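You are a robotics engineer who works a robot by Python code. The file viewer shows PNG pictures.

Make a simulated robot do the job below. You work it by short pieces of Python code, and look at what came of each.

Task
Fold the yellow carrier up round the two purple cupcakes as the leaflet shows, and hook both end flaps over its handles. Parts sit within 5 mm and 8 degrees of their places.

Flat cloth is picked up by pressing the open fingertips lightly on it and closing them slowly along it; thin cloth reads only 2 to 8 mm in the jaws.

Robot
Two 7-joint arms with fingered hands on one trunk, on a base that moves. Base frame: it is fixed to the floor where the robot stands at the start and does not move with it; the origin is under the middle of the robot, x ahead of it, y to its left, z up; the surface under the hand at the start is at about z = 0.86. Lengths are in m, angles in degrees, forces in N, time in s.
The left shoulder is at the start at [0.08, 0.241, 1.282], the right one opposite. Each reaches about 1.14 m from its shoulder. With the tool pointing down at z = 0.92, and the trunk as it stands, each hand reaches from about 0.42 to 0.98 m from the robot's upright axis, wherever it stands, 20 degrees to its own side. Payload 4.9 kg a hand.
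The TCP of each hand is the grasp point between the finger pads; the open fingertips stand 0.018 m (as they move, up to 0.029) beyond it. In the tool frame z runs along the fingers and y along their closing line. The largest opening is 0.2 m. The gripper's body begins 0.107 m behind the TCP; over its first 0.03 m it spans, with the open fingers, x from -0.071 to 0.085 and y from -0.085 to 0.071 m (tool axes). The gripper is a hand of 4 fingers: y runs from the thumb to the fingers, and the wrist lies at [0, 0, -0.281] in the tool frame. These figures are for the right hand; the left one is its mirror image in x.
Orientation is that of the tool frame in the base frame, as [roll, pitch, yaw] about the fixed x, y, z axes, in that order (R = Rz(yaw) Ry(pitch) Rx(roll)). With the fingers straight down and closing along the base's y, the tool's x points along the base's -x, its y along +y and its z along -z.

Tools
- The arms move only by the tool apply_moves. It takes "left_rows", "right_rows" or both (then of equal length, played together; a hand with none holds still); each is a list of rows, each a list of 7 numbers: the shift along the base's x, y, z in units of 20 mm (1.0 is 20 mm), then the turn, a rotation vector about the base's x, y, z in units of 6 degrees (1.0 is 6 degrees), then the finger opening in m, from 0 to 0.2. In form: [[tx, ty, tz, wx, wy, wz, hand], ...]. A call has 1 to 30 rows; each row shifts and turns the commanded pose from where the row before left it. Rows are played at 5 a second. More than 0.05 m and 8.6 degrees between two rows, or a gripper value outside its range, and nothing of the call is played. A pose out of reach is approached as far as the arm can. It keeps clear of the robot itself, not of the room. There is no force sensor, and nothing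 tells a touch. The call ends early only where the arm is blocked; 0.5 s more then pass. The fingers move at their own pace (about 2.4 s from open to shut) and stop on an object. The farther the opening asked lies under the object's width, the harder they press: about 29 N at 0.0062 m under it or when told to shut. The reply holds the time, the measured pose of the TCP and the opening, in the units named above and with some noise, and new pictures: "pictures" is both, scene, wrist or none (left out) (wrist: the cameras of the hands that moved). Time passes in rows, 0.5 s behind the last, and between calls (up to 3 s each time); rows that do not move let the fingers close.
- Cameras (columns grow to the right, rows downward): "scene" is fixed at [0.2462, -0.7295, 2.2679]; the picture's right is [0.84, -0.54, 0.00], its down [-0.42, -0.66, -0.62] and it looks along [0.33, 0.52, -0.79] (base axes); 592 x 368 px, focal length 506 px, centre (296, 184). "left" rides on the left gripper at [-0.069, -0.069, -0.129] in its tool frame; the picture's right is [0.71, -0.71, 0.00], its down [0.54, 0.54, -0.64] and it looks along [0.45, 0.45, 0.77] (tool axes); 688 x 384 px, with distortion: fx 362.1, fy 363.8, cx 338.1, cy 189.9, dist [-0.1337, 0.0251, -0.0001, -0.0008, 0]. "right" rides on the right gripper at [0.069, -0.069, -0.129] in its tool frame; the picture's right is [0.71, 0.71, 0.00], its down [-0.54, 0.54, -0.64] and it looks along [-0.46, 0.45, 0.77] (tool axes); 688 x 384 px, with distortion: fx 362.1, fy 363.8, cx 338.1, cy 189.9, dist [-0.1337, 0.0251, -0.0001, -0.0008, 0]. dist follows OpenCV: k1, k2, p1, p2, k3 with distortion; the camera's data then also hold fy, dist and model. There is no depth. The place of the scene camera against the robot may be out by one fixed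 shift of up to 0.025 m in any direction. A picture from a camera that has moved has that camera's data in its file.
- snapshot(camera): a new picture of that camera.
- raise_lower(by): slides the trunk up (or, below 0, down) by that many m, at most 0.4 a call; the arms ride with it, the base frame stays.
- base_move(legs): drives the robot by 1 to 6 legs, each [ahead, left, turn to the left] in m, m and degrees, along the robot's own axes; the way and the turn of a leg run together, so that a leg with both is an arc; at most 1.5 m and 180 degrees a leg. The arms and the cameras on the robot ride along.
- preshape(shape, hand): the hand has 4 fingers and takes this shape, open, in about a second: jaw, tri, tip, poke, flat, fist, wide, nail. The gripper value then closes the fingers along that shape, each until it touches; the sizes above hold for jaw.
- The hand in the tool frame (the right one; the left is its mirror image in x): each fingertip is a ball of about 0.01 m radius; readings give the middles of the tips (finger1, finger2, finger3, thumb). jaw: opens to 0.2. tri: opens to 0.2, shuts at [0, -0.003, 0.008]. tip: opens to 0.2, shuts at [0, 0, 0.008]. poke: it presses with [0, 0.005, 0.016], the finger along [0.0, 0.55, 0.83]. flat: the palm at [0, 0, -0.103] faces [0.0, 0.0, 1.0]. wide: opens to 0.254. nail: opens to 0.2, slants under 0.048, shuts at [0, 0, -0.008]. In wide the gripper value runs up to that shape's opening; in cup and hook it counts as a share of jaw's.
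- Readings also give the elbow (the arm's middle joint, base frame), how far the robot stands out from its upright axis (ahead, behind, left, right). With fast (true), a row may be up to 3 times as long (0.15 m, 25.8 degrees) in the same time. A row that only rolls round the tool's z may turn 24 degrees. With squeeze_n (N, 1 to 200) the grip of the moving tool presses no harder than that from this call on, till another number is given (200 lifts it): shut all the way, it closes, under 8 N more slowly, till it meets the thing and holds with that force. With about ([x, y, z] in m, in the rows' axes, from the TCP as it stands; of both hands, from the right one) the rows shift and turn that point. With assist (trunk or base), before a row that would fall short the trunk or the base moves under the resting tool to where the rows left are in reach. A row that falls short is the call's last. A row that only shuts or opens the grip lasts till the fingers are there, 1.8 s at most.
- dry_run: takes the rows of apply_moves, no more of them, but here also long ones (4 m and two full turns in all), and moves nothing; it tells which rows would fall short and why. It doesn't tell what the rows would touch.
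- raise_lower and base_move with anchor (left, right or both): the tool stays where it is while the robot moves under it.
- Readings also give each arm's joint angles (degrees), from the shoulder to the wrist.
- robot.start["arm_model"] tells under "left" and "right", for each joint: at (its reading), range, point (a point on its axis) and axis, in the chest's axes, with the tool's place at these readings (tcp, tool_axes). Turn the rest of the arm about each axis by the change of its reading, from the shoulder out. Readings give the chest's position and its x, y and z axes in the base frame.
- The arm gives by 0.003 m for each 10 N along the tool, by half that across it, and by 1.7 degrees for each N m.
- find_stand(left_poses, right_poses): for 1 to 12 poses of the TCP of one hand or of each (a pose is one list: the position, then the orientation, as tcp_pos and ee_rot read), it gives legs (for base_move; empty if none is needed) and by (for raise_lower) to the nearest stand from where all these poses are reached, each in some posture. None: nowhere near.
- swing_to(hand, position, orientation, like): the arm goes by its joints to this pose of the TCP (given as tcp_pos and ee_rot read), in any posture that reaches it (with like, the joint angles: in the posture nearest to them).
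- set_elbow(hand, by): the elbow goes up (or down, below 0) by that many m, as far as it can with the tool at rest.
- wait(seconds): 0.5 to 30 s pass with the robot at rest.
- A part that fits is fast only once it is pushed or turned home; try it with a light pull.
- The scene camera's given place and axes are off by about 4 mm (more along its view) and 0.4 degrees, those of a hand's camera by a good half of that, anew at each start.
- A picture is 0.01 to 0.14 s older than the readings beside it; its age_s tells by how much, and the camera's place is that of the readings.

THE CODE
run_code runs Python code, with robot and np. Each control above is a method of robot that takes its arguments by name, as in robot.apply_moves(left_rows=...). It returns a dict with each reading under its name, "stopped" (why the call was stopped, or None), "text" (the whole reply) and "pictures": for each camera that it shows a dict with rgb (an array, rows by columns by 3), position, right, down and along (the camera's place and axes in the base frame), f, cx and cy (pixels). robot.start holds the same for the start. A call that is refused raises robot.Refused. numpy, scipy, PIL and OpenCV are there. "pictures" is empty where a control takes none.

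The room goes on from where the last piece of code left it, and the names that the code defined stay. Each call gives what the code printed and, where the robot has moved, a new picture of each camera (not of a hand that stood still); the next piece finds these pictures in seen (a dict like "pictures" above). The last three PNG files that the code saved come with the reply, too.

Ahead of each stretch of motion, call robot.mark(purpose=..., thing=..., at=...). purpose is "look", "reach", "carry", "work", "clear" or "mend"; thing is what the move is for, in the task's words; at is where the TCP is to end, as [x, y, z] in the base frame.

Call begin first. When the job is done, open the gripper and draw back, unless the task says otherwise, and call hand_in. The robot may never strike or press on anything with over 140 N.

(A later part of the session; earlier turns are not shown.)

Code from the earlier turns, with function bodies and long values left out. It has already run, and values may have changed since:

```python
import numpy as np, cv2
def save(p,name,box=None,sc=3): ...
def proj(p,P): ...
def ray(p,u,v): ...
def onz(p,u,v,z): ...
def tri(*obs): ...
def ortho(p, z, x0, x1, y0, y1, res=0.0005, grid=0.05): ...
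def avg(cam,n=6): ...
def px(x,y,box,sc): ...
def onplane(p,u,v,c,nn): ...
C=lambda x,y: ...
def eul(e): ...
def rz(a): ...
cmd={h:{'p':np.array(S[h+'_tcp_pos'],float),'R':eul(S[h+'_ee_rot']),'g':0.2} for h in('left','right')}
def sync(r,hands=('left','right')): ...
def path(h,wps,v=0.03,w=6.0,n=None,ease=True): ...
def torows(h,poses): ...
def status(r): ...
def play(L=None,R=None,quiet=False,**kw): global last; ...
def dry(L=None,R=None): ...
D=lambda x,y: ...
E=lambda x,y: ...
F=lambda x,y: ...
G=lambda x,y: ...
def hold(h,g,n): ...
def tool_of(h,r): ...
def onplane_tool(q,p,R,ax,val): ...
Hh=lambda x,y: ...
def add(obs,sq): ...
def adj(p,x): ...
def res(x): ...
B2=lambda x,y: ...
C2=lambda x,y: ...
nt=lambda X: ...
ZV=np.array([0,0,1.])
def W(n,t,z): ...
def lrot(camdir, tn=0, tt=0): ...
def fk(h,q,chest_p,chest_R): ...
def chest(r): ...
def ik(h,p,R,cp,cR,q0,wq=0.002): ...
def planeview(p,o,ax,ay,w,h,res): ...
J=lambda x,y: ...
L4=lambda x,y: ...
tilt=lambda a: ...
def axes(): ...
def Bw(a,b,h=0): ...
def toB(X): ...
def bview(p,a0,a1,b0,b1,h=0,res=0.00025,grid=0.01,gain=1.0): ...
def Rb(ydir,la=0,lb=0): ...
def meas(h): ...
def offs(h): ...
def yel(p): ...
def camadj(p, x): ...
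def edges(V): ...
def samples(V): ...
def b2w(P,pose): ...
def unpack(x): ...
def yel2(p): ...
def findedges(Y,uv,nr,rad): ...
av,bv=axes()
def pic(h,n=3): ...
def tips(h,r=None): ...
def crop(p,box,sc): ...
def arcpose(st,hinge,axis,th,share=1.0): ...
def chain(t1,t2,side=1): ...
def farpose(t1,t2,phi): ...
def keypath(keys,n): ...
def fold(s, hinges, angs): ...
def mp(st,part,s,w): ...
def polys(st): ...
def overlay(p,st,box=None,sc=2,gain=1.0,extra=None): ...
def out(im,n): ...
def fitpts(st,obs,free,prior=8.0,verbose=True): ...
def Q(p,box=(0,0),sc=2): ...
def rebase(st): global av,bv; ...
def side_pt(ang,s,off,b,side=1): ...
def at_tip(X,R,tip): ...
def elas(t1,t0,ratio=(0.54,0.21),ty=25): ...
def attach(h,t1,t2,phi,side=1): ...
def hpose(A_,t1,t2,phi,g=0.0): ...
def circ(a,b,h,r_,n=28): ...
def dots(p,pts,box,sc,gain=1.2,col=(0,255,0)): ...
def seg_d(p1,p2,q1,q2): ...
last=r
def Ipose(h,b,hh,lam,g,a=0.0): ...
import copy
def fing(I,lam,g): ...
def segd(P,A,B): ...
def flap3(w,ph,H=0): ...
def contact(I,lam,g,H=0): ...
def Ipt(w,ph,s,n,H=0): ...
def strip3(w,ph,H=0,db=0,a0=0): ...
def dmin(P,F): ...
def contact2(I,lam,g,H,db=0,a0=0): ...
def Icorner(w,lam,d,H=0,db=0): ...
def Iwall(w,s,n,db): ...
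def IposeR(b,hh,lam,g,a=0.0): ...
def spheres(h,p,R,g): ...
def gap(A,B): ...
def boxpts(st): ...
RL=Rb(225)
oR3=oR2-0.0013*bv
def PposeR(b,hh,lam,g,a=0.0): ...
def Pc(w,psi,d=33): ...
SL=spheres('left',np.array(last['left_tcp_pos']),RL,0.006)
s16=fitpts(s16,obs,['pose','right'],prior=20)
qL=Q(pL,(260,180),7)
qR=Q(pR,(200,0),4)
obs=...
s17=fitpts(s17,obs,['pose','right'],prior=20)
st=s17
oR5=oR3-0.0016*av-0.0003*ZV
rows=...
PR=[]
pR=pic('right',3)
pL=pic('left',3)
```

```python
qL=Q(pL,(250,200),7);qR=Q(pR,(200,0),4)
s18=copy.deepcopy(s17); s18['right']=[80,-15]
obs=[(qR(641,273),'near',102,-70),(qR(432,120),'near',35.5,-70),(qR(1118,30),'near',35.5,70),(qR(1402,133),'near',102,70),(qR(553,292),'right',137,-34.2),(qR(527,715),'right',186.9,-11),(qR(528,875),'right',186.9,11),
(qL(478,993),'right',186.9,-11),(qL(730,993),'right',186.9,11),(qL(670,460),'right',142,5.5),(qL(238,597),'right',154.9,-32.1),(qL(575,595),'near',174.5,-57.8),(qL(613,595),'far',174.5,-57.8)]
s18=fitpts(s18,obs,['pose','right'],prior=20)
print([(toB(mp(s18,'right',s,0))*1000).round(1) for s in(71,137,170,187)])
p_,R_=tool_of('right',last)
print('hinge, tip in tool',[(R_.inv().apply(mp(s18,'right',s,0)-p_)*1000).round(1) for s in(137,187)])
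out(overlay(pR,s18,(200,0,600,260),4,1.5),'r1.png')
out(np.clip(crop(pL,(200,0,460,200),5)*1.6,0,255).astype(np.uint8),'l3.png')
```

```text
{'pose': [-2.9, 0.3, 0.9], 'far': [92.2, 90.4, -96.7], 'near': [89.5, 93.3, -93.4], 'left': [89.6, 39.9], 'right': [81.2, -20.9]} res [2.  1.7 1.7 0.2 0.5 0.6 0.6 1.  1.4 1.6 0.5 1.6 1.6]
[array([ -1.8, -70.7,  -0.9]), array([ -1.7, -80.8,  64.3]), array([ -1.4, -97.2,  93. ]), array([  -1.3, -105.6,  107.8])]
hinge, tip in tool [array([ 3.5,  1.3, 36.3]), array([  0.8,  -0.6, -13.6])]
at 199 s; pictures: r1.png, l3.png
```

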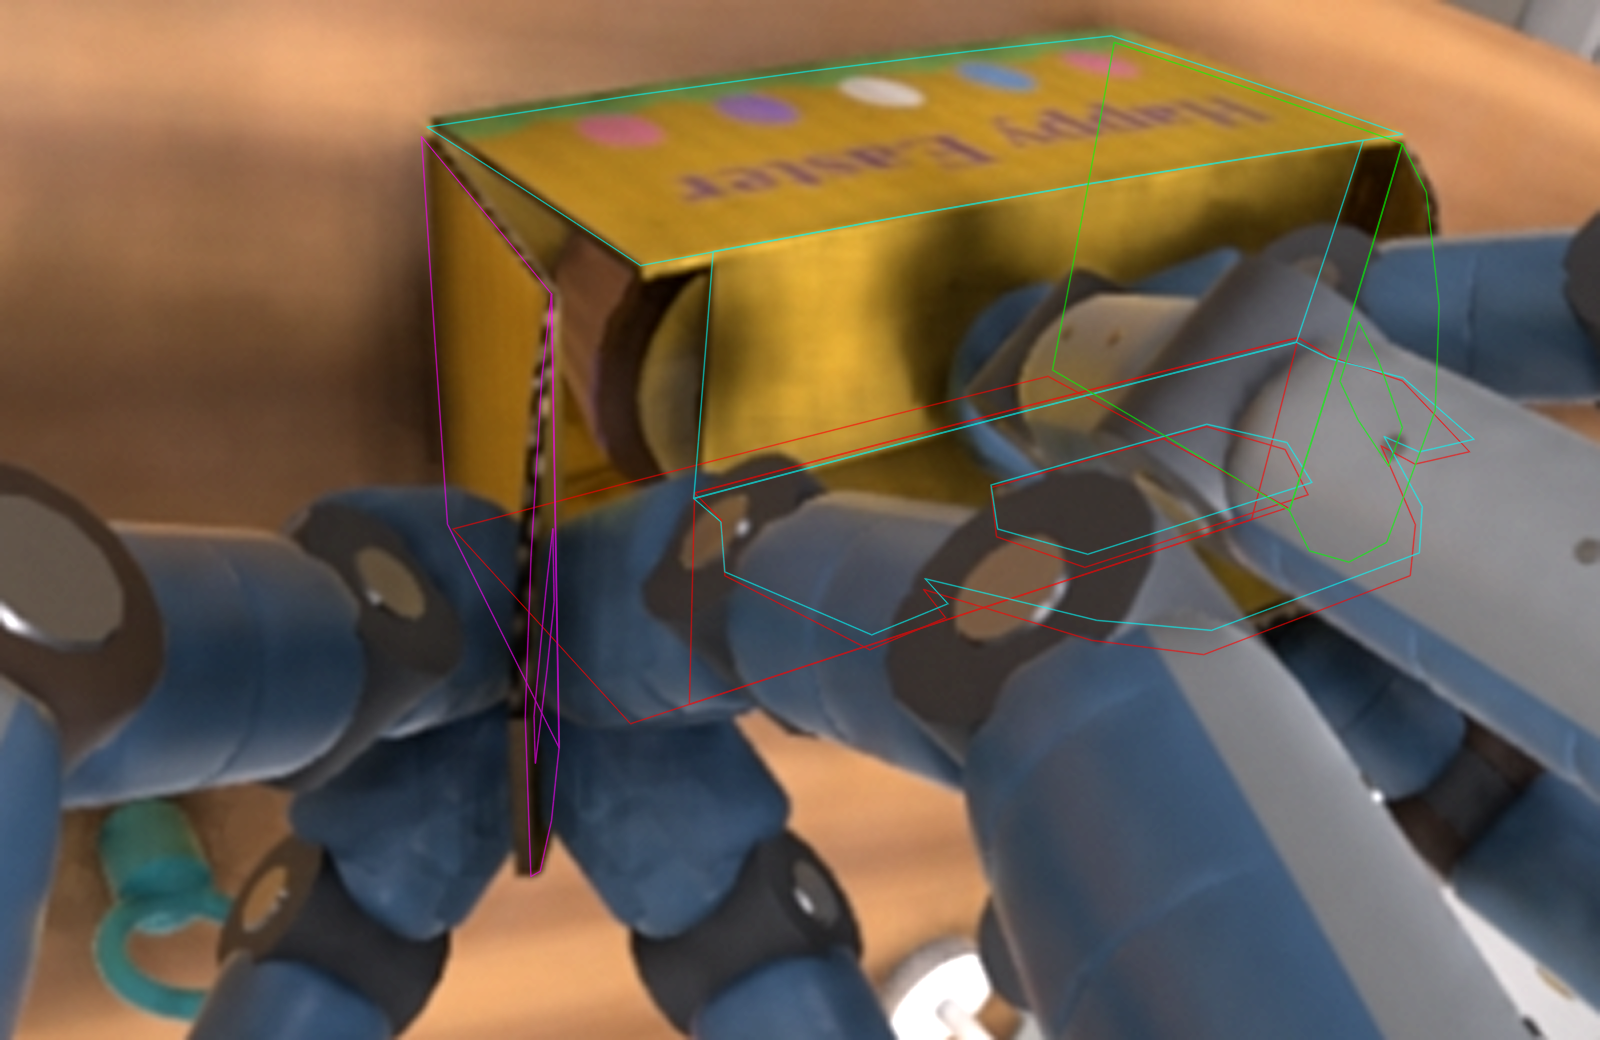

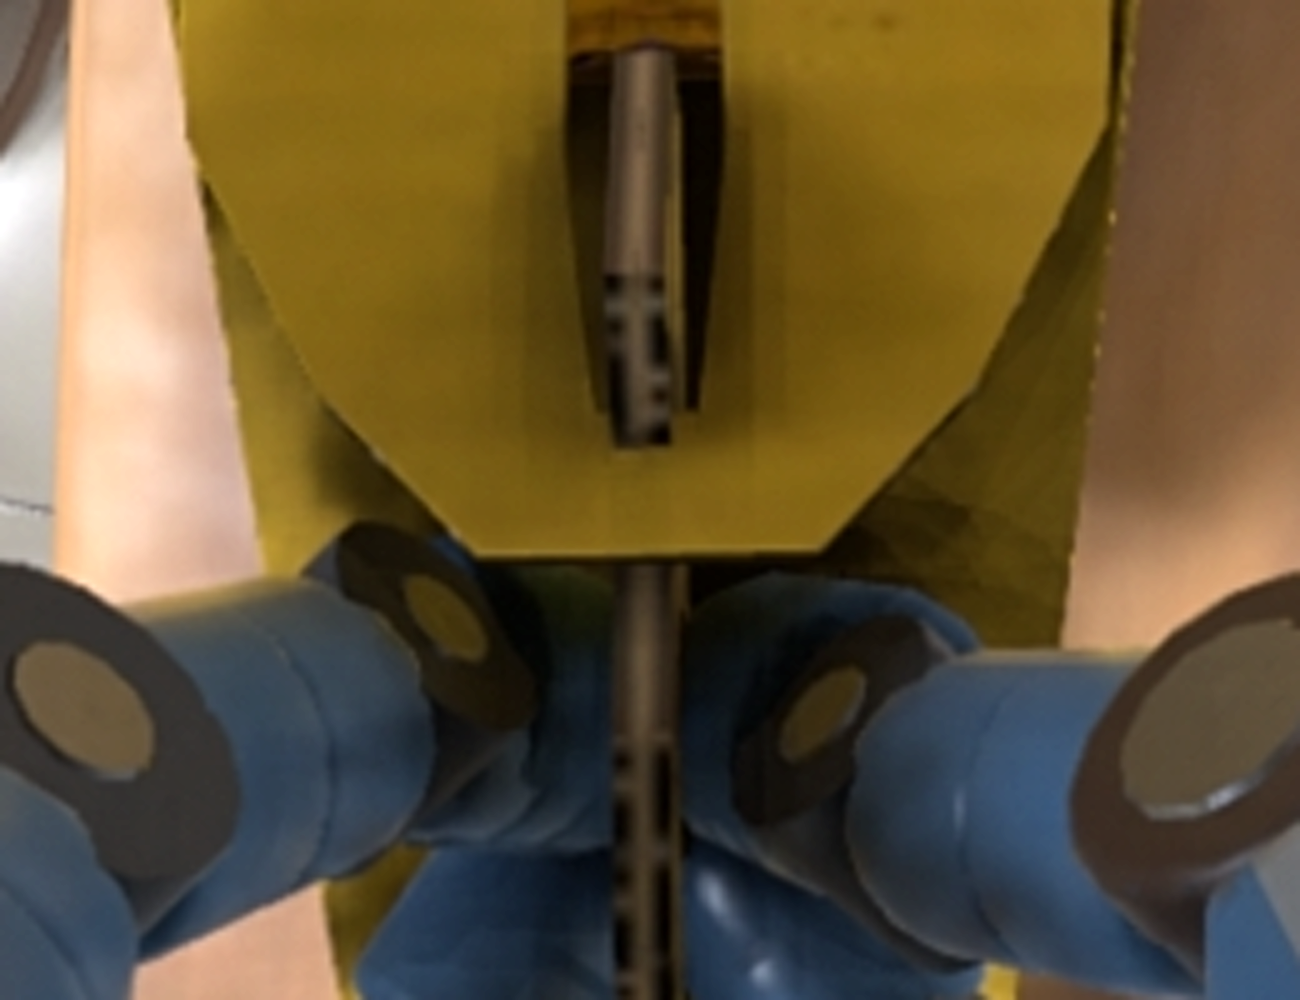

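```python
st=s18
p_,R_=tool_of('right',last); tH=cmd['right']['R'].inv().apply(mp(st,'right',137,0)-p_); err=p_-cmd['right']['p']
PR=[]
for w,lam in[(79,25.5),(73,24),(65,21.5),(56,18.5),(47,15),(38,11.5),(29.5,8),(22,5),(16.5,3.2),(13.3,2.3),(12,2)]:
    H=mp(dict(st,right=[w,0]),'right',137,0); R=Rb(45,0,-lam); p=H-R.apply(tH)
    PR.append((p-err,R,0.0)); print(w,(toB(p)*1000).round(1),round(gap(SL,spheres('right',p,R,0.006))*1000,1))
robot.mark(purpose="work",thing="right end flap: crease it",at=PR[-1][0].tolist())
r=play(R=PR,squeeze_n=12)
print(tips('right')*1000)
pR=pic('right',3);pL=pic('left',3)
out(overlay(pR,dict(st,right=[12,72]),(200,0,600,260),4,1.5),'r1.png')
out(overlay(pL,dict(st,right=[12,72]),(250,200,430,360),7,1.6),'l1.png')
```

```text
79 [  -0.2 -101.9   95.2] 20.9
73 [-1.000e-01 -1.078e+02  9.400e+01] 25.6
65 [   0.  -115.    91.5] 30.1
56 [   0.2 -122.3   87.2] 30.8
47 [   0.3 -128.3   81.6] 28.9
38 [   0.4 -133.2   74.7] 26.0
29.5 [   0.5 -136.5   67.1] 21.7
22 [   0.5 -138.4   59.7] 17.5
16.5 [   0.6 -139.3   53.9] 15.2
13.3 [   0.6 -139.7   50.4] 14.2
12 [   0.6 -139.9   49. ] 14.0
t 201.2 stopped None
left [0.6977, -0.0022, 0.9444] [-179.6, 0.0, -17.3] g 0.0082 err mm [ 1.1 -0.6  0.8] deg [ 0.4 -0.1 -0. ] J [25.6, 83.3, -100.1, 107.2, 80.0, -82.6, -50.1] elb [0.4334, 0.3169, 1.2901]
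right [0.7615, -0.123, 0.9108] [178.4, -1.4, 162.8] g 0.0174 err mm [0.8 1.2 0.6] deg [ 0.2 -0.1  0.1] J [45.0, 78.0, -101.7, 112.5, 74.9, -82.0, 22.3] elb [0.7579, -0.5462, 1.2497]
[[  -6.74959374 -130.43000979   44.18180462]
 [   8.38494712 -130.80489212   43.40389965]
 [  10.31804513 -148.69106552   43.04622233]
 [  -8.3514407  -148.02327841   43.42616891]]
at 201 s; pictures: scene, right, r1.png, l1.png
```

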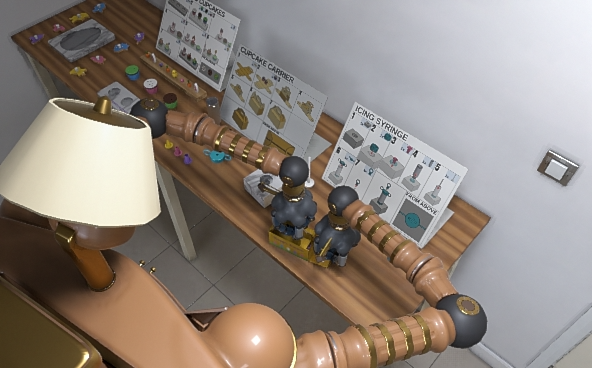

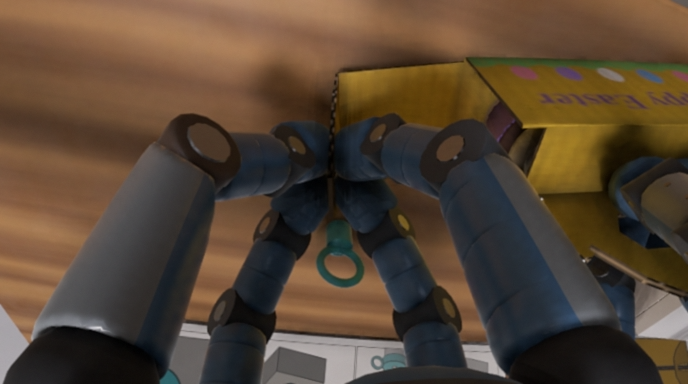

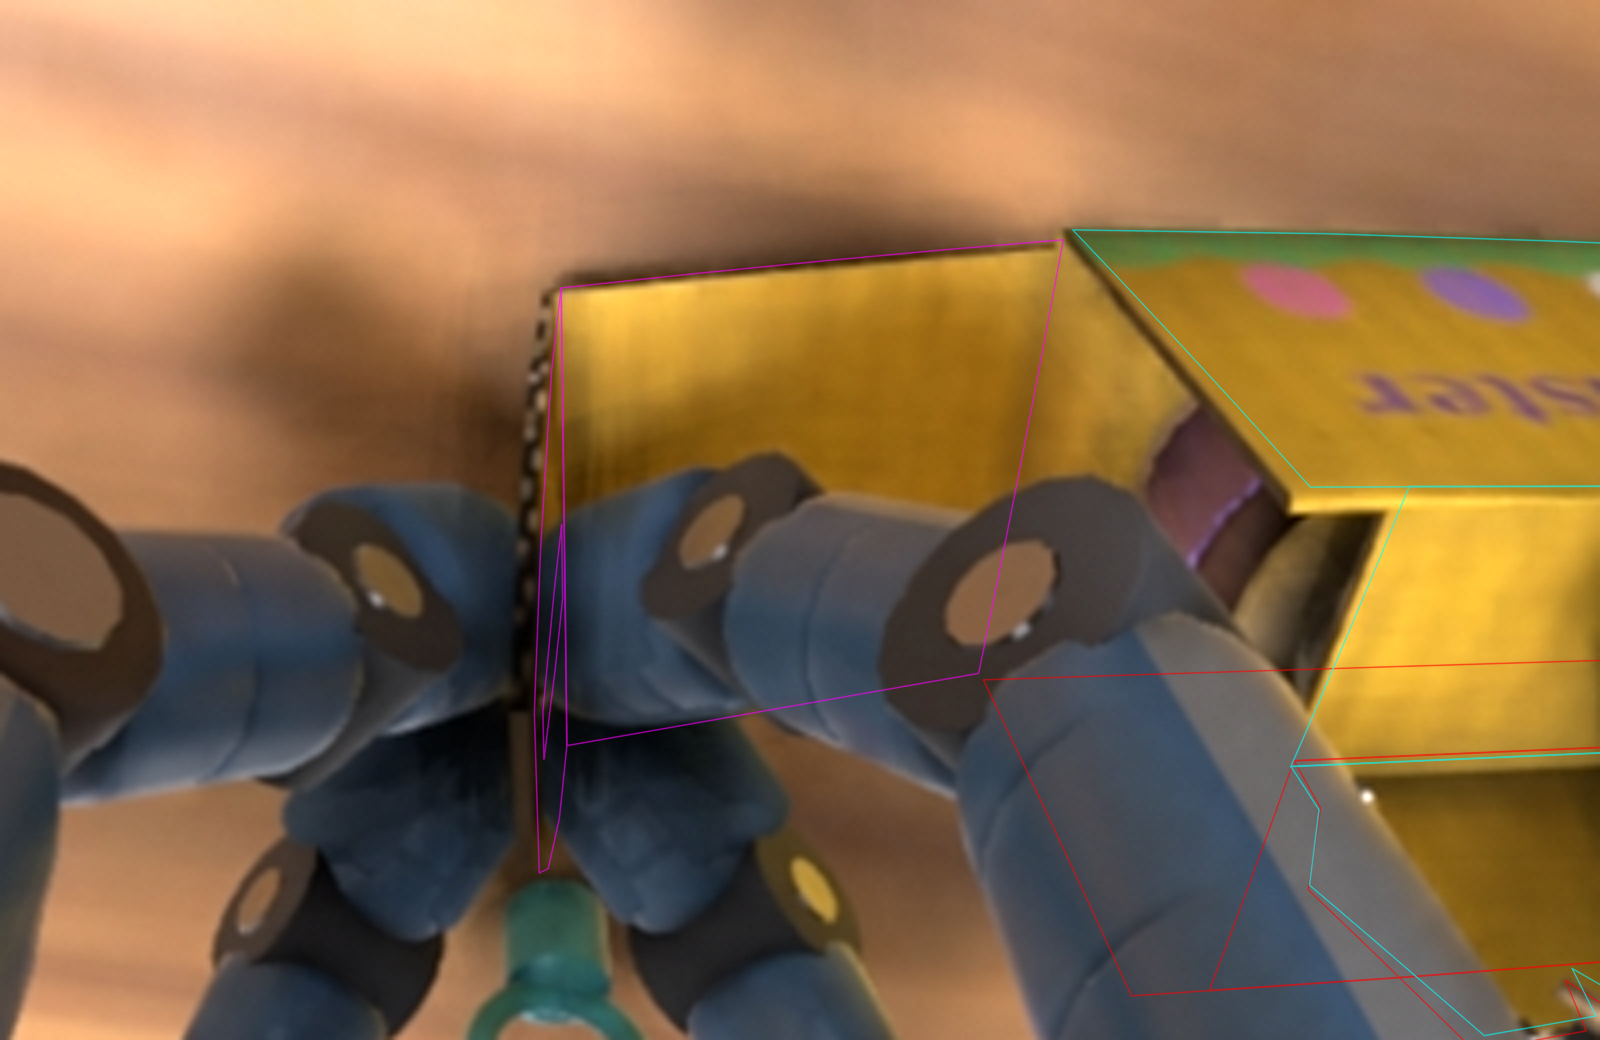

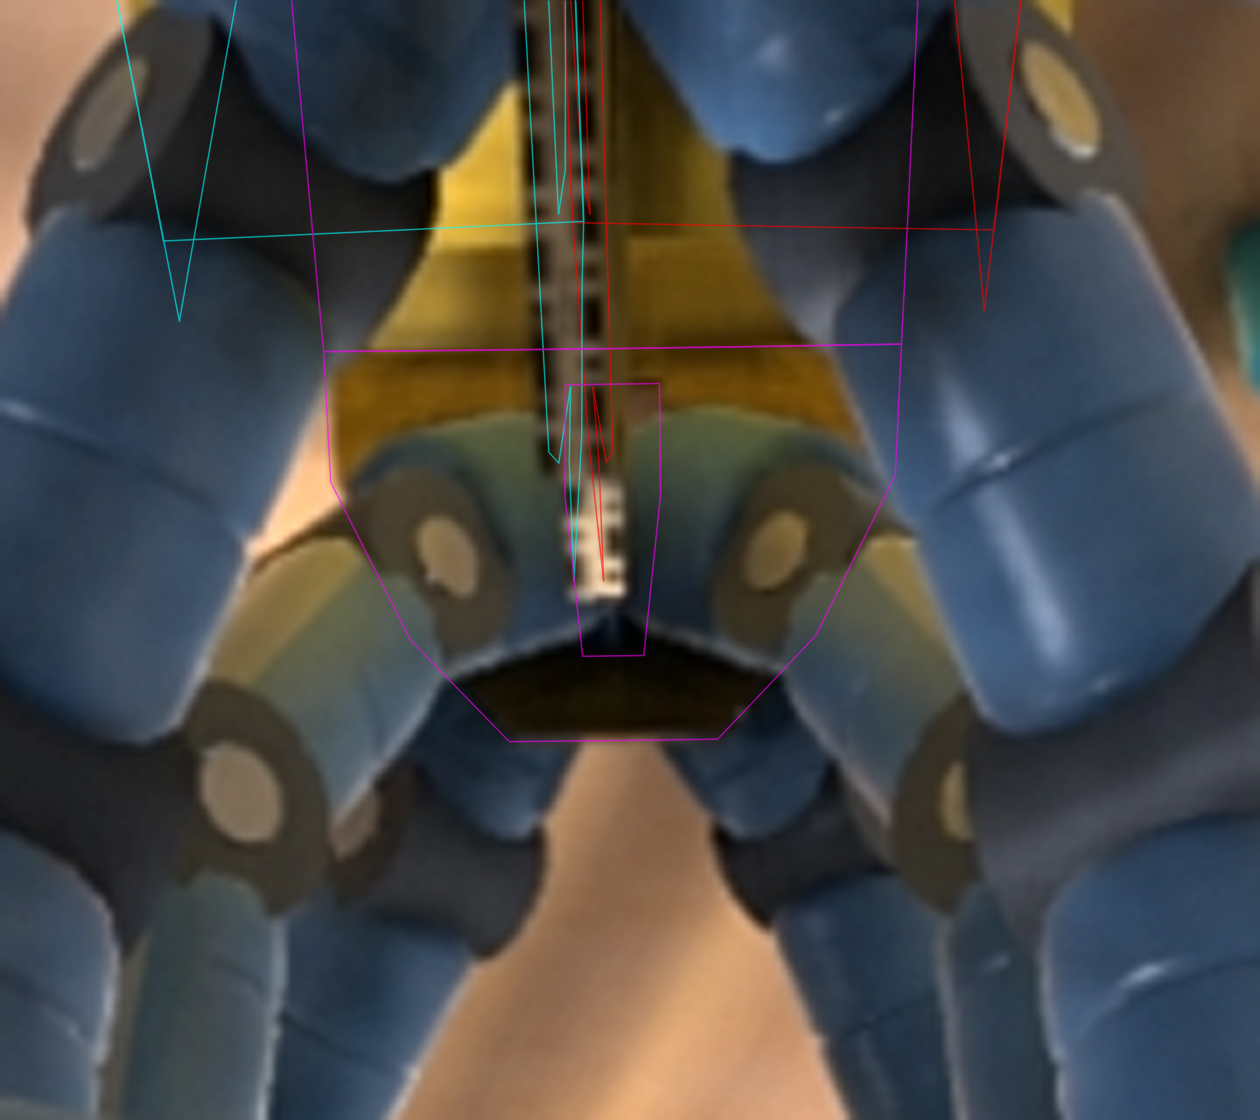

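```python
def Opose(O,lam,g,a=-1.0):
    D2=(10+g*500)/2**.5; l=np.radians(lam); return PposeR(O[0]-D2*np.cos(l),O[1]+D2*np.sin(l),lam,g,a)
oR6=oR3-0.0010*av-0.0004*ZV
Qs=[(cmd['right']['p']-oR6,cmd['right']['R'],0.03)]*2
for w,d,lam in[(20,25,4),(26,26,8.5),(34,27,15),(42,28,22),(50,29,30),(57,30,37),(62.5,30.6,42.5),(66,31,46)]:
    Qs.append(Opose(Ipt(w,53,137+d,11.5),lam,0.03))
for O,lam,g in[((99,93.5),47,.03),((113,96),48.5,.024),((130,97),50,.017),((147,94),51.5,.010),((160,82),52.5,.004),((164,61),53,.004),((163,39),53,.004),((160,24),53,.004),((158,18.5),53,.004)]:
    Qs.append(Opose(O,lam,g))
PR=[(p+oR6,R,g) for p,R,g in Qs]
pl0=cmd['left']['p'].copy()
PL=[(pl0-av*0.002*np.clip((i-1)/6,0,1)-0.0008*ZV*np.clip((i-7)/4,0,1),RL,0.0) for i in range(len(PR))]
B42=boxpts(dict(st,right=[42,47])); B30=boxpts(dict(st,right=[32,42]))
for i,(p,R,g) in enumerate(Qs):
    S=spheres('right',p,R,max(g,0.005)); print(i,(toB(p)*1000).round(),'hands',round(gap(SL,S)*1000),'flap42',round(gap(S,B42)*1000,1),'flap32',round(gap(S,B30)*1000,1),'low',round((S[:,2]-S[:,3]).min()*1000-860.6))
r=dry(PL,PR)
```

```text
0 [   1. -139.   48.] hands 14 flap42 -8.4 flap32 -3.0 low 31
1 [   1. -139.   48.] hands 14 flap42 -8.4 flap32 -3.0 low 31
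2 [  -1. -134.   51.] hands 13 flap42 -7.2 flap32 3.5 low 34
3 [  -1. -130.   62.] hands 17 flap42 1.8 flap32 6.2 low 43
4 [  -1. -124.   75.] hands 25 flap42 6.0 flap32 -3.6 low 54
5 [  -1. -116.   86.] hands 25 flap42 0.1 flap32 -4.1 low 64
6 [  -1. -107.   96.] hands 21 flap42 -7.4 flap32 4.4 low 72
7 [ -1. -98. 104.] hands 15 flap42 -3.1 flap32 10.1 low 78
8 [ -1. -91. 108.] hands 11 flap42 1.7 flap32 13.4 low 82
9 [ -1. -86. 110.] hands 8 flap42 2.6 flap32 13.2 low 84
10 [ -1. -93. 112.] hands 15 flap42 2.8 flap32 15.4 low 85
11 [  -1. -109.  113.] hands 33 flap42 -2.4 flap32 10.2 low 88
12 [  -1. -128.  112.] hands 54 flap42 -1.3 flap32 6.7 low 89
13 [  -1. -147.  107.] hands 75 flap42 10.3 flap32 2.1 low 85
14 [  -1. -161.   94.] hands 92 flap42 17.3 flap32 4.8 low 72
15 [  -1. -165.   73.] hands 100 flap42 22.0 flap32 3.4 low 51
16 [  -1. -164.   51.] hands 106 flap42 21.2 flap32 8.1 low 29
17 [  -1. -161.   36.] hands 109 flap42 18.7 flap32 7.6 low 14
18 [  -1. -159.   30.] hands 109 flap42 18.3 flap32 7.5 low 8
every row is in reach
left fingertips at the last pose, as now bent (base frame): [[0.683, -0.001, 0.936], [0.691, -0.016, 0.936], [0.705, -0.007, 0.935], [0.698, 0.007, 0.935]]
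right fingertips at the last pose, as now bent (base frame): [[0.759, -0.139, 0.896], [0.773, -0.131, 0.895], [0.779, -0.139, 0.881], [0.762, -0.148, 0.882]]
at 201 s; pictures: scene
```

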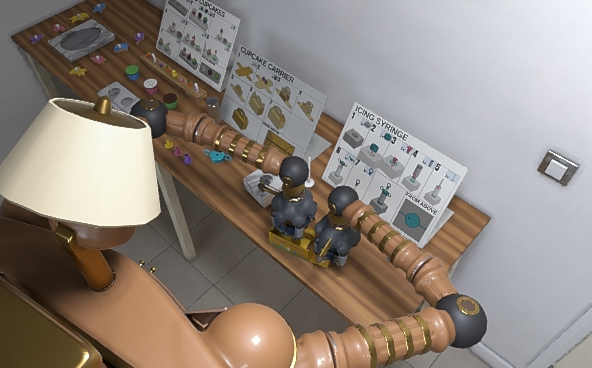

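```python
print(st)
print(oR3,oR6)
for l,r in zip(PL,PR):
    print(np.round(toB(l[0]),1), l[2], np.round(toB(r[0]),1), r[2])
```

```text
{'pose': [-2.920182804258238, 0.2986099284241832, 0.865758827122913], 'far': [92.1791566177958, 90.38288576775511, -96.69605981538815], 'near': [89.53839187498363, 93.31172144120471, -93.37278672049206], 'left': [89.60345536763114, 39.87794247828055], 'right': [81.17184240018351, -20.85691453169882]}
[-0.00049171 -0.00012808  0.        ] [-0.00137707 -0.00059298 -0.0004    ]
[-0.  -0.   0.1] 0.0 [-0.  -0.1  0. ] 0.03
[-0.  -0.   0.1] 0.0 [-0.  -0.1  0. ] 0.03
[-0.  -0.   0.1] 0.0 [-0.  -0.1  0.1] 0.03
[-0.  -0.   0.1] 0.0 [-0.  -0.1  0.1] 0.03
[-0.  -0.   0.1] 0.0 [-0.  -0.1  0.1] 0.03
[-0.  -0.   0.1] 0.0 [-0.  -0.1  0.1] 0.03
[-0.  -0.   0.1] 0.0 [-0.  -0.1  0.1] 0.03
[-0.  -0.   0.1] 0.0 [-0.  -0.1  0.1] 0.03
[-0.  -0.   0.1] 0.0 [-0.  -0.1  0.1] 0.03
[-0.  -0.   0.1] 0.0 [-0.  -0.1  0.1] 0.03
[-0.  -0.   0.1] 0.0 [-0.  -0.1  0.1] 0.03
[-0.  -0.   0.1] 0.0 [-0.  -0.1  0.1] 0.024
[-0.  -0.   0.1] 0.0 [-0.  -0.1  0.1] 0.017
[-0.  -0.   0.1] 0.0 [-0.  -0.1  0.1] 0.01
[-0.  -0.   0.1] 0.0 [-0.  -0.2  0.1] 0.004
[-0.  -0.   0.1] 0.0 [-0.  -0.2  0.1] 0.004
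[-0.  -0.   0.1] 0.0 [-0.  -0.2  0.1] 0.004
[-0.  -0.   0.1] 0.0 [-0.  -0.2  0. ] 0.004
[-0.  -0.   0.1] 0.0 [-0.  -0.2  0. ] 0.004
at 201 s; pictures: none, as the robot has not moved
```

```python
def desc(r):
    p,R,g=r
    rr=0.010+g/2
    T=np.array([toB(p+R.apply(t))*1000 for t in ([rr,0,.008],[0,rr,.008],[-rr,0,.008],[0,-rr,.008])])
    z=R.apply([0,0,1]); lam=np.degrees(np.arctan2(z@bv,-z[2]))
    return np.round(toB(p)*1000,1), round(lam,1), g, np.round((T[0]+T[1])/2,1), np.round((T[2]+T[3])/2,1)
print(desc((cmd['right']['p'],cmd['right']['R'],cmd['right']['g'])), np.round(toB(cmd['left']['p'])*1000,1))
for l,r in zip(PL,PR):
    print(np.round(toB(l[0])*1000,1), *desc(r))
pr=pic('right',3); pl=pic('left',3); ps=pic('scene',3)
save(pr,'a.png',sc=2); save(pl,'b.png',sc=2); save(ps,'c.png',box=(200,80,420,260),sc=5)
```

```text
(array([  -0.8, -139.3,   47.6]), np.float64(2.0), 0.0, array([  -0.8, -132. ,   39.9]), array([  -0.8, -146.1,   39.4])) [-0.6 -1.  81. ]
[-0.6 -1.  81. ] [  -0.8 -139.3   47.6] 2.0 0.03 [  -0.8 -121.4   40.2] [  -0.8 -156.7   39. ]
[-0.6 -1.  81. ] [  -0.8 -139.3   47.6] 2.0 0.03 [  -0.8 -121.4   40.2] [  -0.8 -156.7   39. ]
[-0.9 -1.  81. ] [  -2.5 -134.1   51. ] 4.0 0.03 [  -2.5 -115.9   44.3] [  -2.5 -151.2   41.8]
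[-1.3 -1.  81. ] [  -2.5 -130.2   61.5] 8.5 0.03 [  -2.5 -111.5   56.2] [  -2.5 -146.5   51. ]
[-1.6 -1.  81. ] [  -2.5 -123.5   74.3] 15.0 0.03 [  -2.5 -104.3   71.1] [  -2.5 -138.5   62. ]
[-1.9 -1.  81. ] [  -2.5 -115.6   85.8] 22.0 0.03 [ -2.5 -96.2  85. ] [  -2.5 -128.9   71.8]
[-2.3 -1.  81. ] [  -2.5 -106.7   95.9] 30.0 0.03 [ -2.5 -87.4  97.8] [  -2.5 -118.    80.1]
[-2.6 -1.  81. ] [ -2.5 -98.1 103.2] 37.0 0.03 [ -2.5 -79.1 107.5] [  -2.5 -107.4   86.2]
[-2.6 -1.  80.8] [ -2.5 -90.9 107.7] 42.5 0.03 [ -2.5 -72.5 113.7] [ -2.5 -98.6  89.8]
[-2.6 -1.  80.6] [ -2.5 -86.2 110. ] 46.0 0.03 [ -2.5 -68.2 117.1] [ -2.5 -92.8  91.7]
[-2.6 -1.  80.4] [ -2.5 -92.7 111.5] 47.0 0.03 [ -2.5 -74.8 119. ] [ -2.5 -98.9  93.1]
[-2.6 -1.  80.2] [  -2.5 -108.6  112.6] 48.5 0.024 [ -2.5 -92.3 118.9] [  -2.5 -112.9   95.6]
[-2.6 -1.  80.2] [  -2.5 -127.6  111.8] 50.0 0.017 [  -2.5 -113.1  116.6] [  -2.5 -129.9   96.6]
[-2.6 -1.  80.2] [  -2.5 -146.5  106.9] 51.5 0.01 [  -2.5 -133.7  110.2] [  -2.5 -146.9   93.6]
[-2.6 -1.  80.2] [  -2.5 -161.1   93.2] 52.5 0.004 [  -2.5 -149.6   95.1] [  -2.5 -159.9   81.6]
[-2.6 -1.  80.2] [  -2.5 -165.2   72.2] 53.0 0.004 [  -2.5 -153.7   74.2] [  -2.5 -163.9   60.6]
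[-2.6 -1.  80.2] [  -2.5 -164.2   50.2] 53.0 0.004 [  -2.5 -152.7   52.2] [  -2.5 -162.9   38.6]
[-2.6 -1.  80.2] [  -2.5 -161.2   35.2] 53.0 0.004 [  -2.5 -149.7   37.2] [  -2.5 -159.9   23.6]
[-2.6 -1.  80.2] [  -2.5 -159.2   29.7] 53.0 0.004 [  -2.5 -147.7   31.7] [  -2.5 -157.9   18.1]
at 201 s; pictures: a.png, b.png, c.png
```

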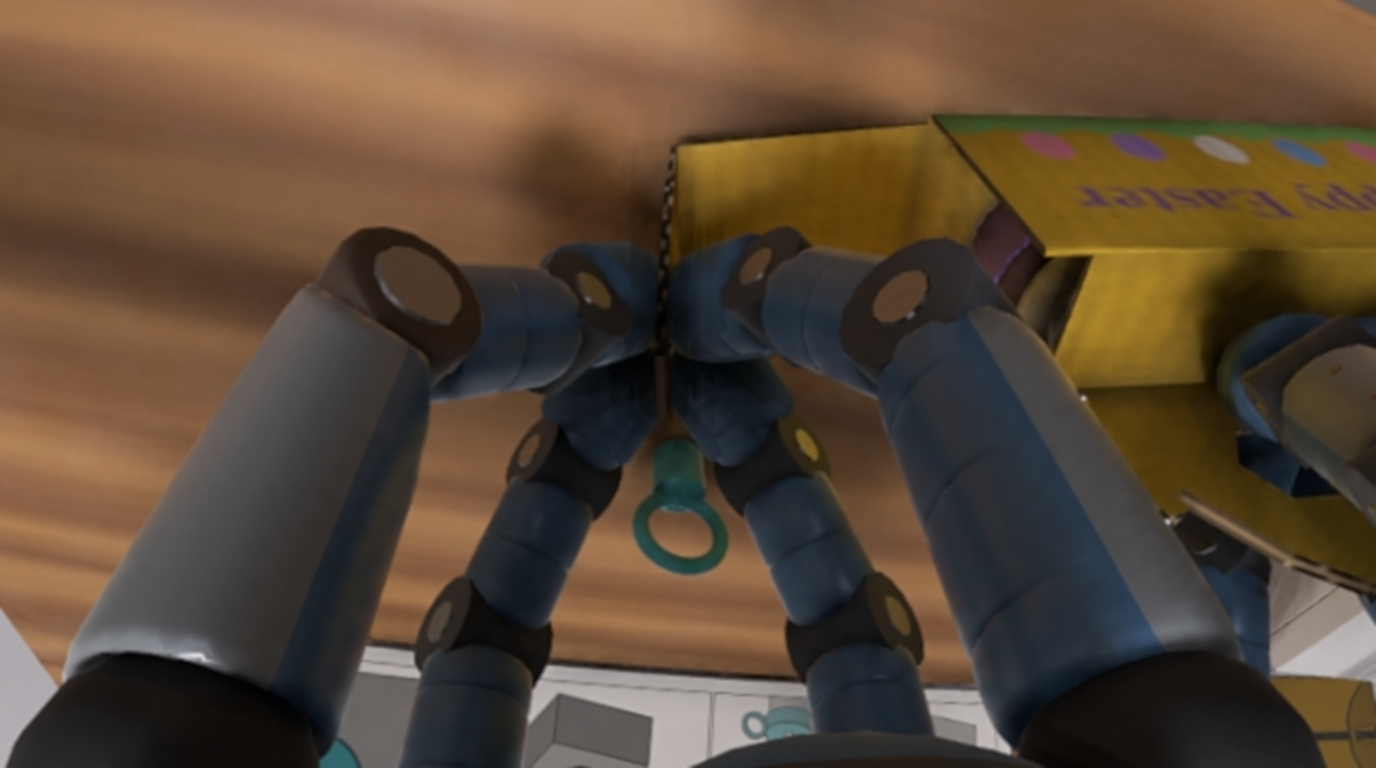

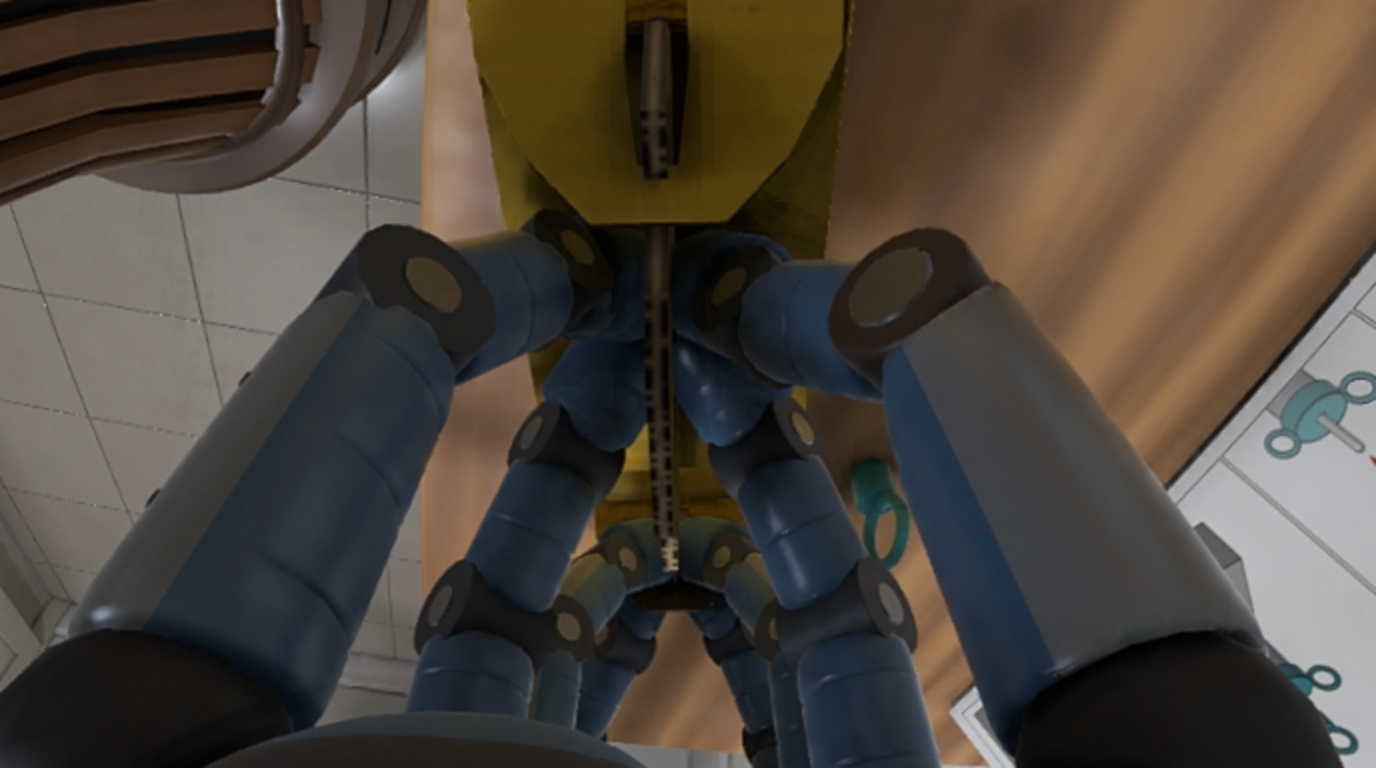

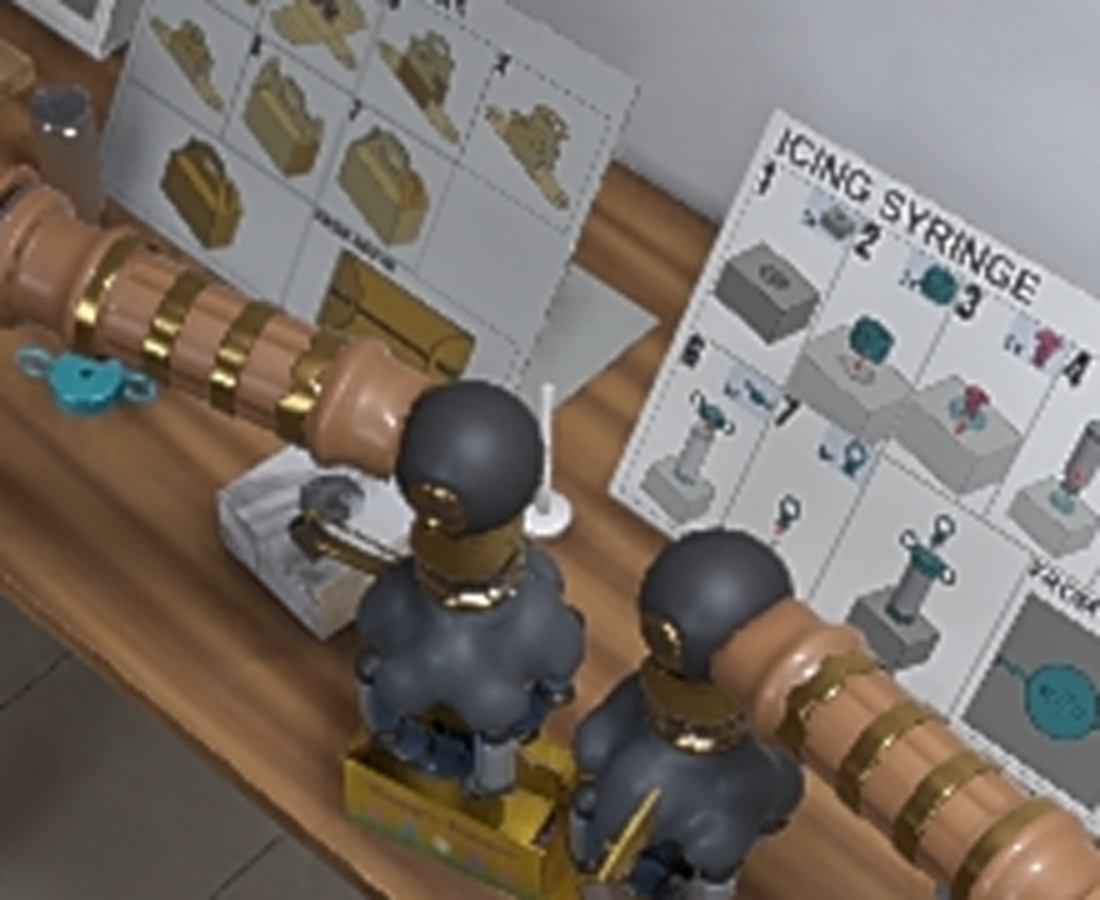

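```python
up={10:(1,3),11:(0,8),12:(0,9),13:(1,6),14:(2,2)}
PR2=[]
for i,r in enumerate(PR):
    db,dh=up.get(i,(0,0)); PR2.append((r[0]-bv*db/1000+ZV*dh/1000,r[1],r[2]))
print([round(gap(spheres('left',*l),spheres('right',*r))*1000) for l,r in zip(PL,PR2)])
r=dry(PL,PR2)
```

```text
[15, 15, 14, 19, 26, 28, 24, 18, 14, 11, 18, 35, 55, 78, 97, 103, 109, 111, 111]
every row is in reach
left fingertips at the last pose, as now bent (base frame): [[0.683, -0.001, 0.936], [0.691, -0.016, 0.936], [0.705, -0.007, 0.935], [0.698, 0.007, 0.935]]
right fingertips at the last pose, as now bent (base frame): [[0.759, -0.139, 0.896], [0.773, -0.131, 0.895], [0.779, -0.139, 0.881], [0.762, -0.148, 0.882]]
at 201 s; pictures: scene
```

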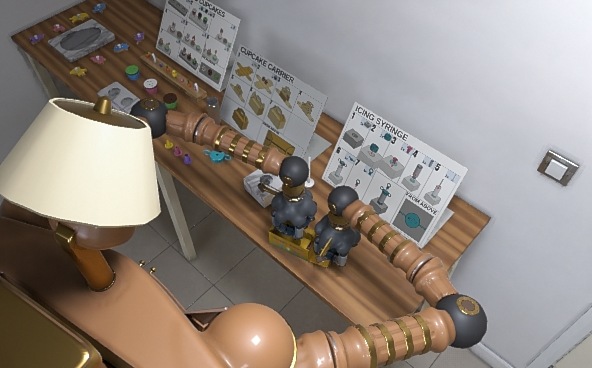

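```python
robot.mark(purpose="work",thing="right end wall and flap of the yellow carrier",at=PR2[-1][0].tolist())
r=play(L=PL,R=PR2,squeeze_n=20)
pr=pic('right',3); pl=pic('left',3)
save(pr,'a.png',sc=2); save(pl,'b.png',sc=2)
print(np.round(tips('right')*1000,1)); print(np.round(tips('left')*1000,1))
```

```text
t 206.3 stopped None
left [0.6953, -0.0038, 0.9451] [-179.4, 0.1, -17.4] g 0.0084 err mm [ 0.5 -1.2  2.3] deg [ 0.6 -0.1 -0.1] J [25.7, 83.1, -100.3, 107.2, 79.8, -82.6, -50.1] elb [0.4334, 0.3169, 1.2901]
right [0.7727, -0.1442, 0.8955] [137.0, -34.4, 176.3] g 0.0092 err mm [ 4.3 -1.6  3.2] deg [-0.1  0.  -0.3] J [71.4, 53.0, -95.3, 100.1, 101.5, -69.2, -25.6] elb [0.6116, -0.6656, 1.0767]
[[  -9.  -150.2   36.7]
 [   7.7 -150.3   38. ]
 [   8.4 -162.1   20.8]
 [  -7.3 -161.9   21.7]]
[[-10.7   5.7  77. ]
 [-11.3 -10.9  76.4]
 [  4.9  -9.4  75. ]
 [  4.8   5.4  75.5]]
at 207 s; pictures: scene, right, a.png, b.png
```

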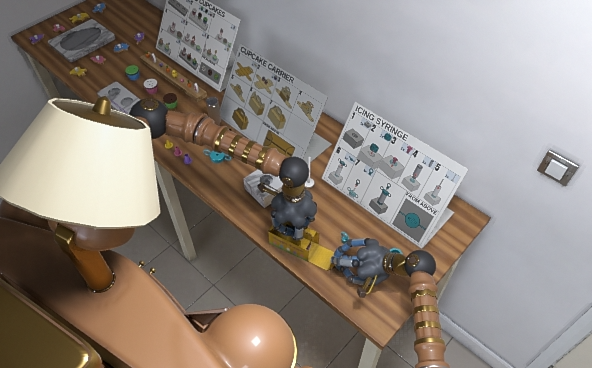

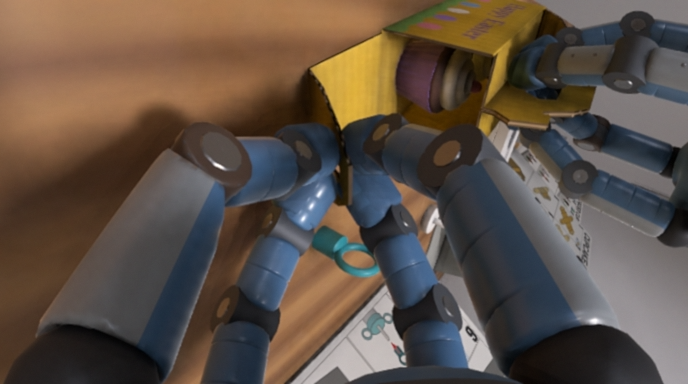

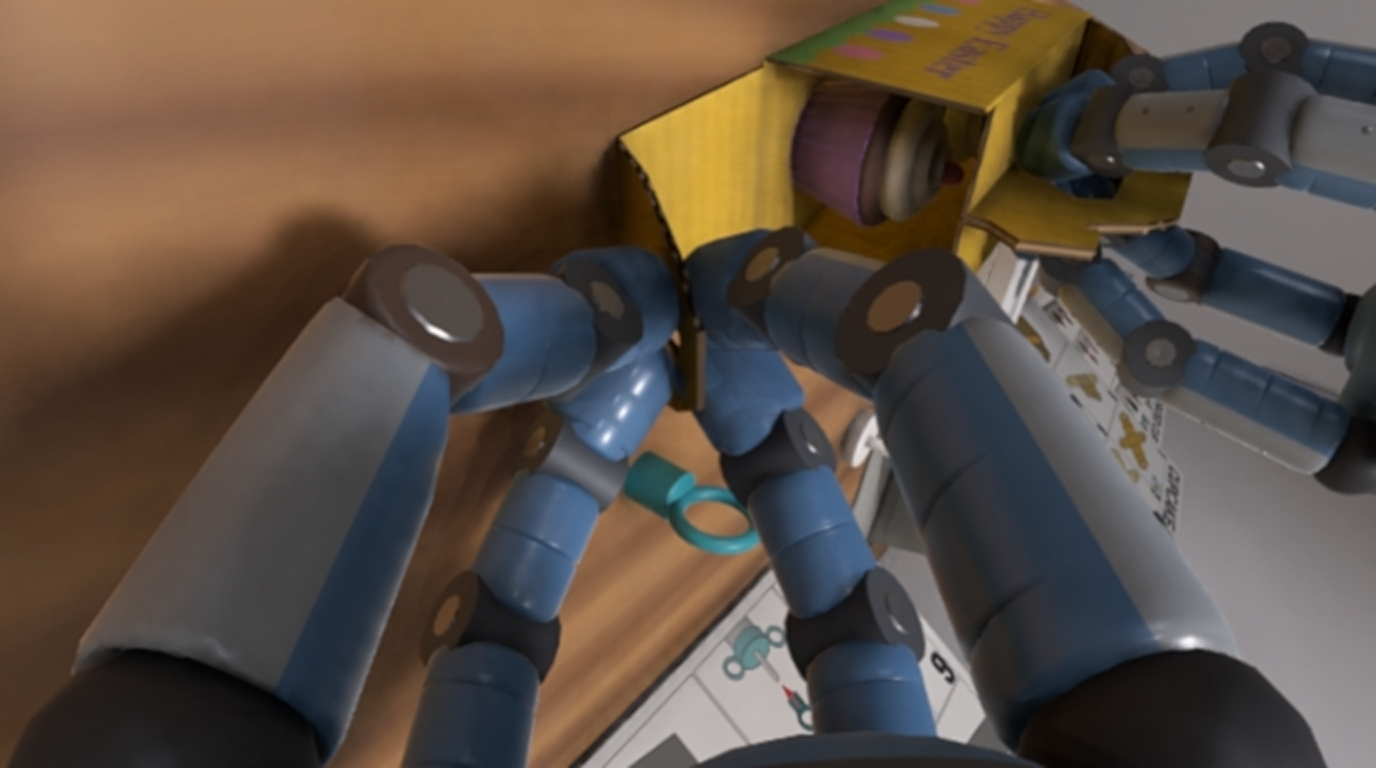

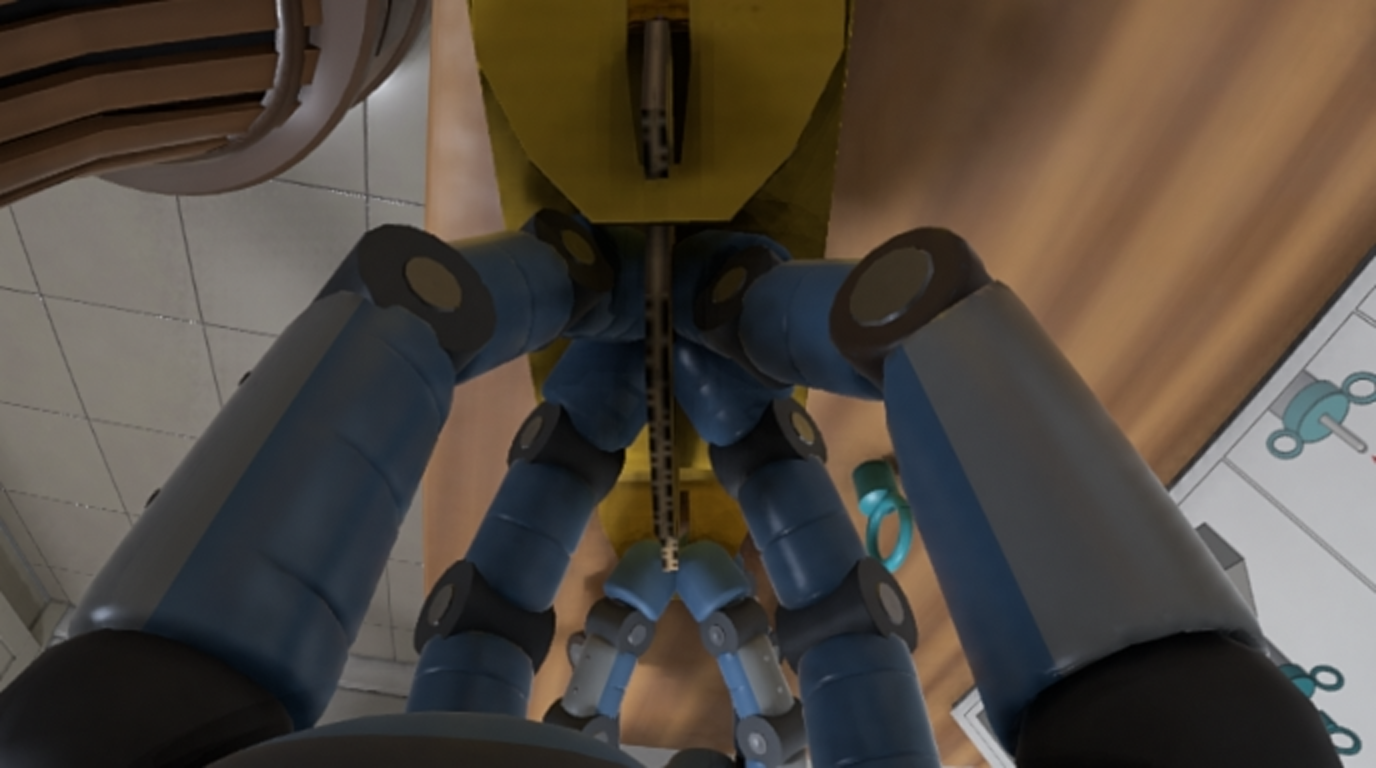

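```python
s2=dict(st); s2['right']=[3,40]
out(overlay(pr,s2,(240,0,600,260),4,1.3),'a.png')
out(np.clip(crop(pr,(280,40,420,220),7)*1.5,0,255).astype(np.uint8),'b.png')
ps=pic('scene',3); save(ps,'c.png',box=(255,205,385,295),sc=9)
```

```text
at 207 s; pictures: a.png, b.png, c.png
```

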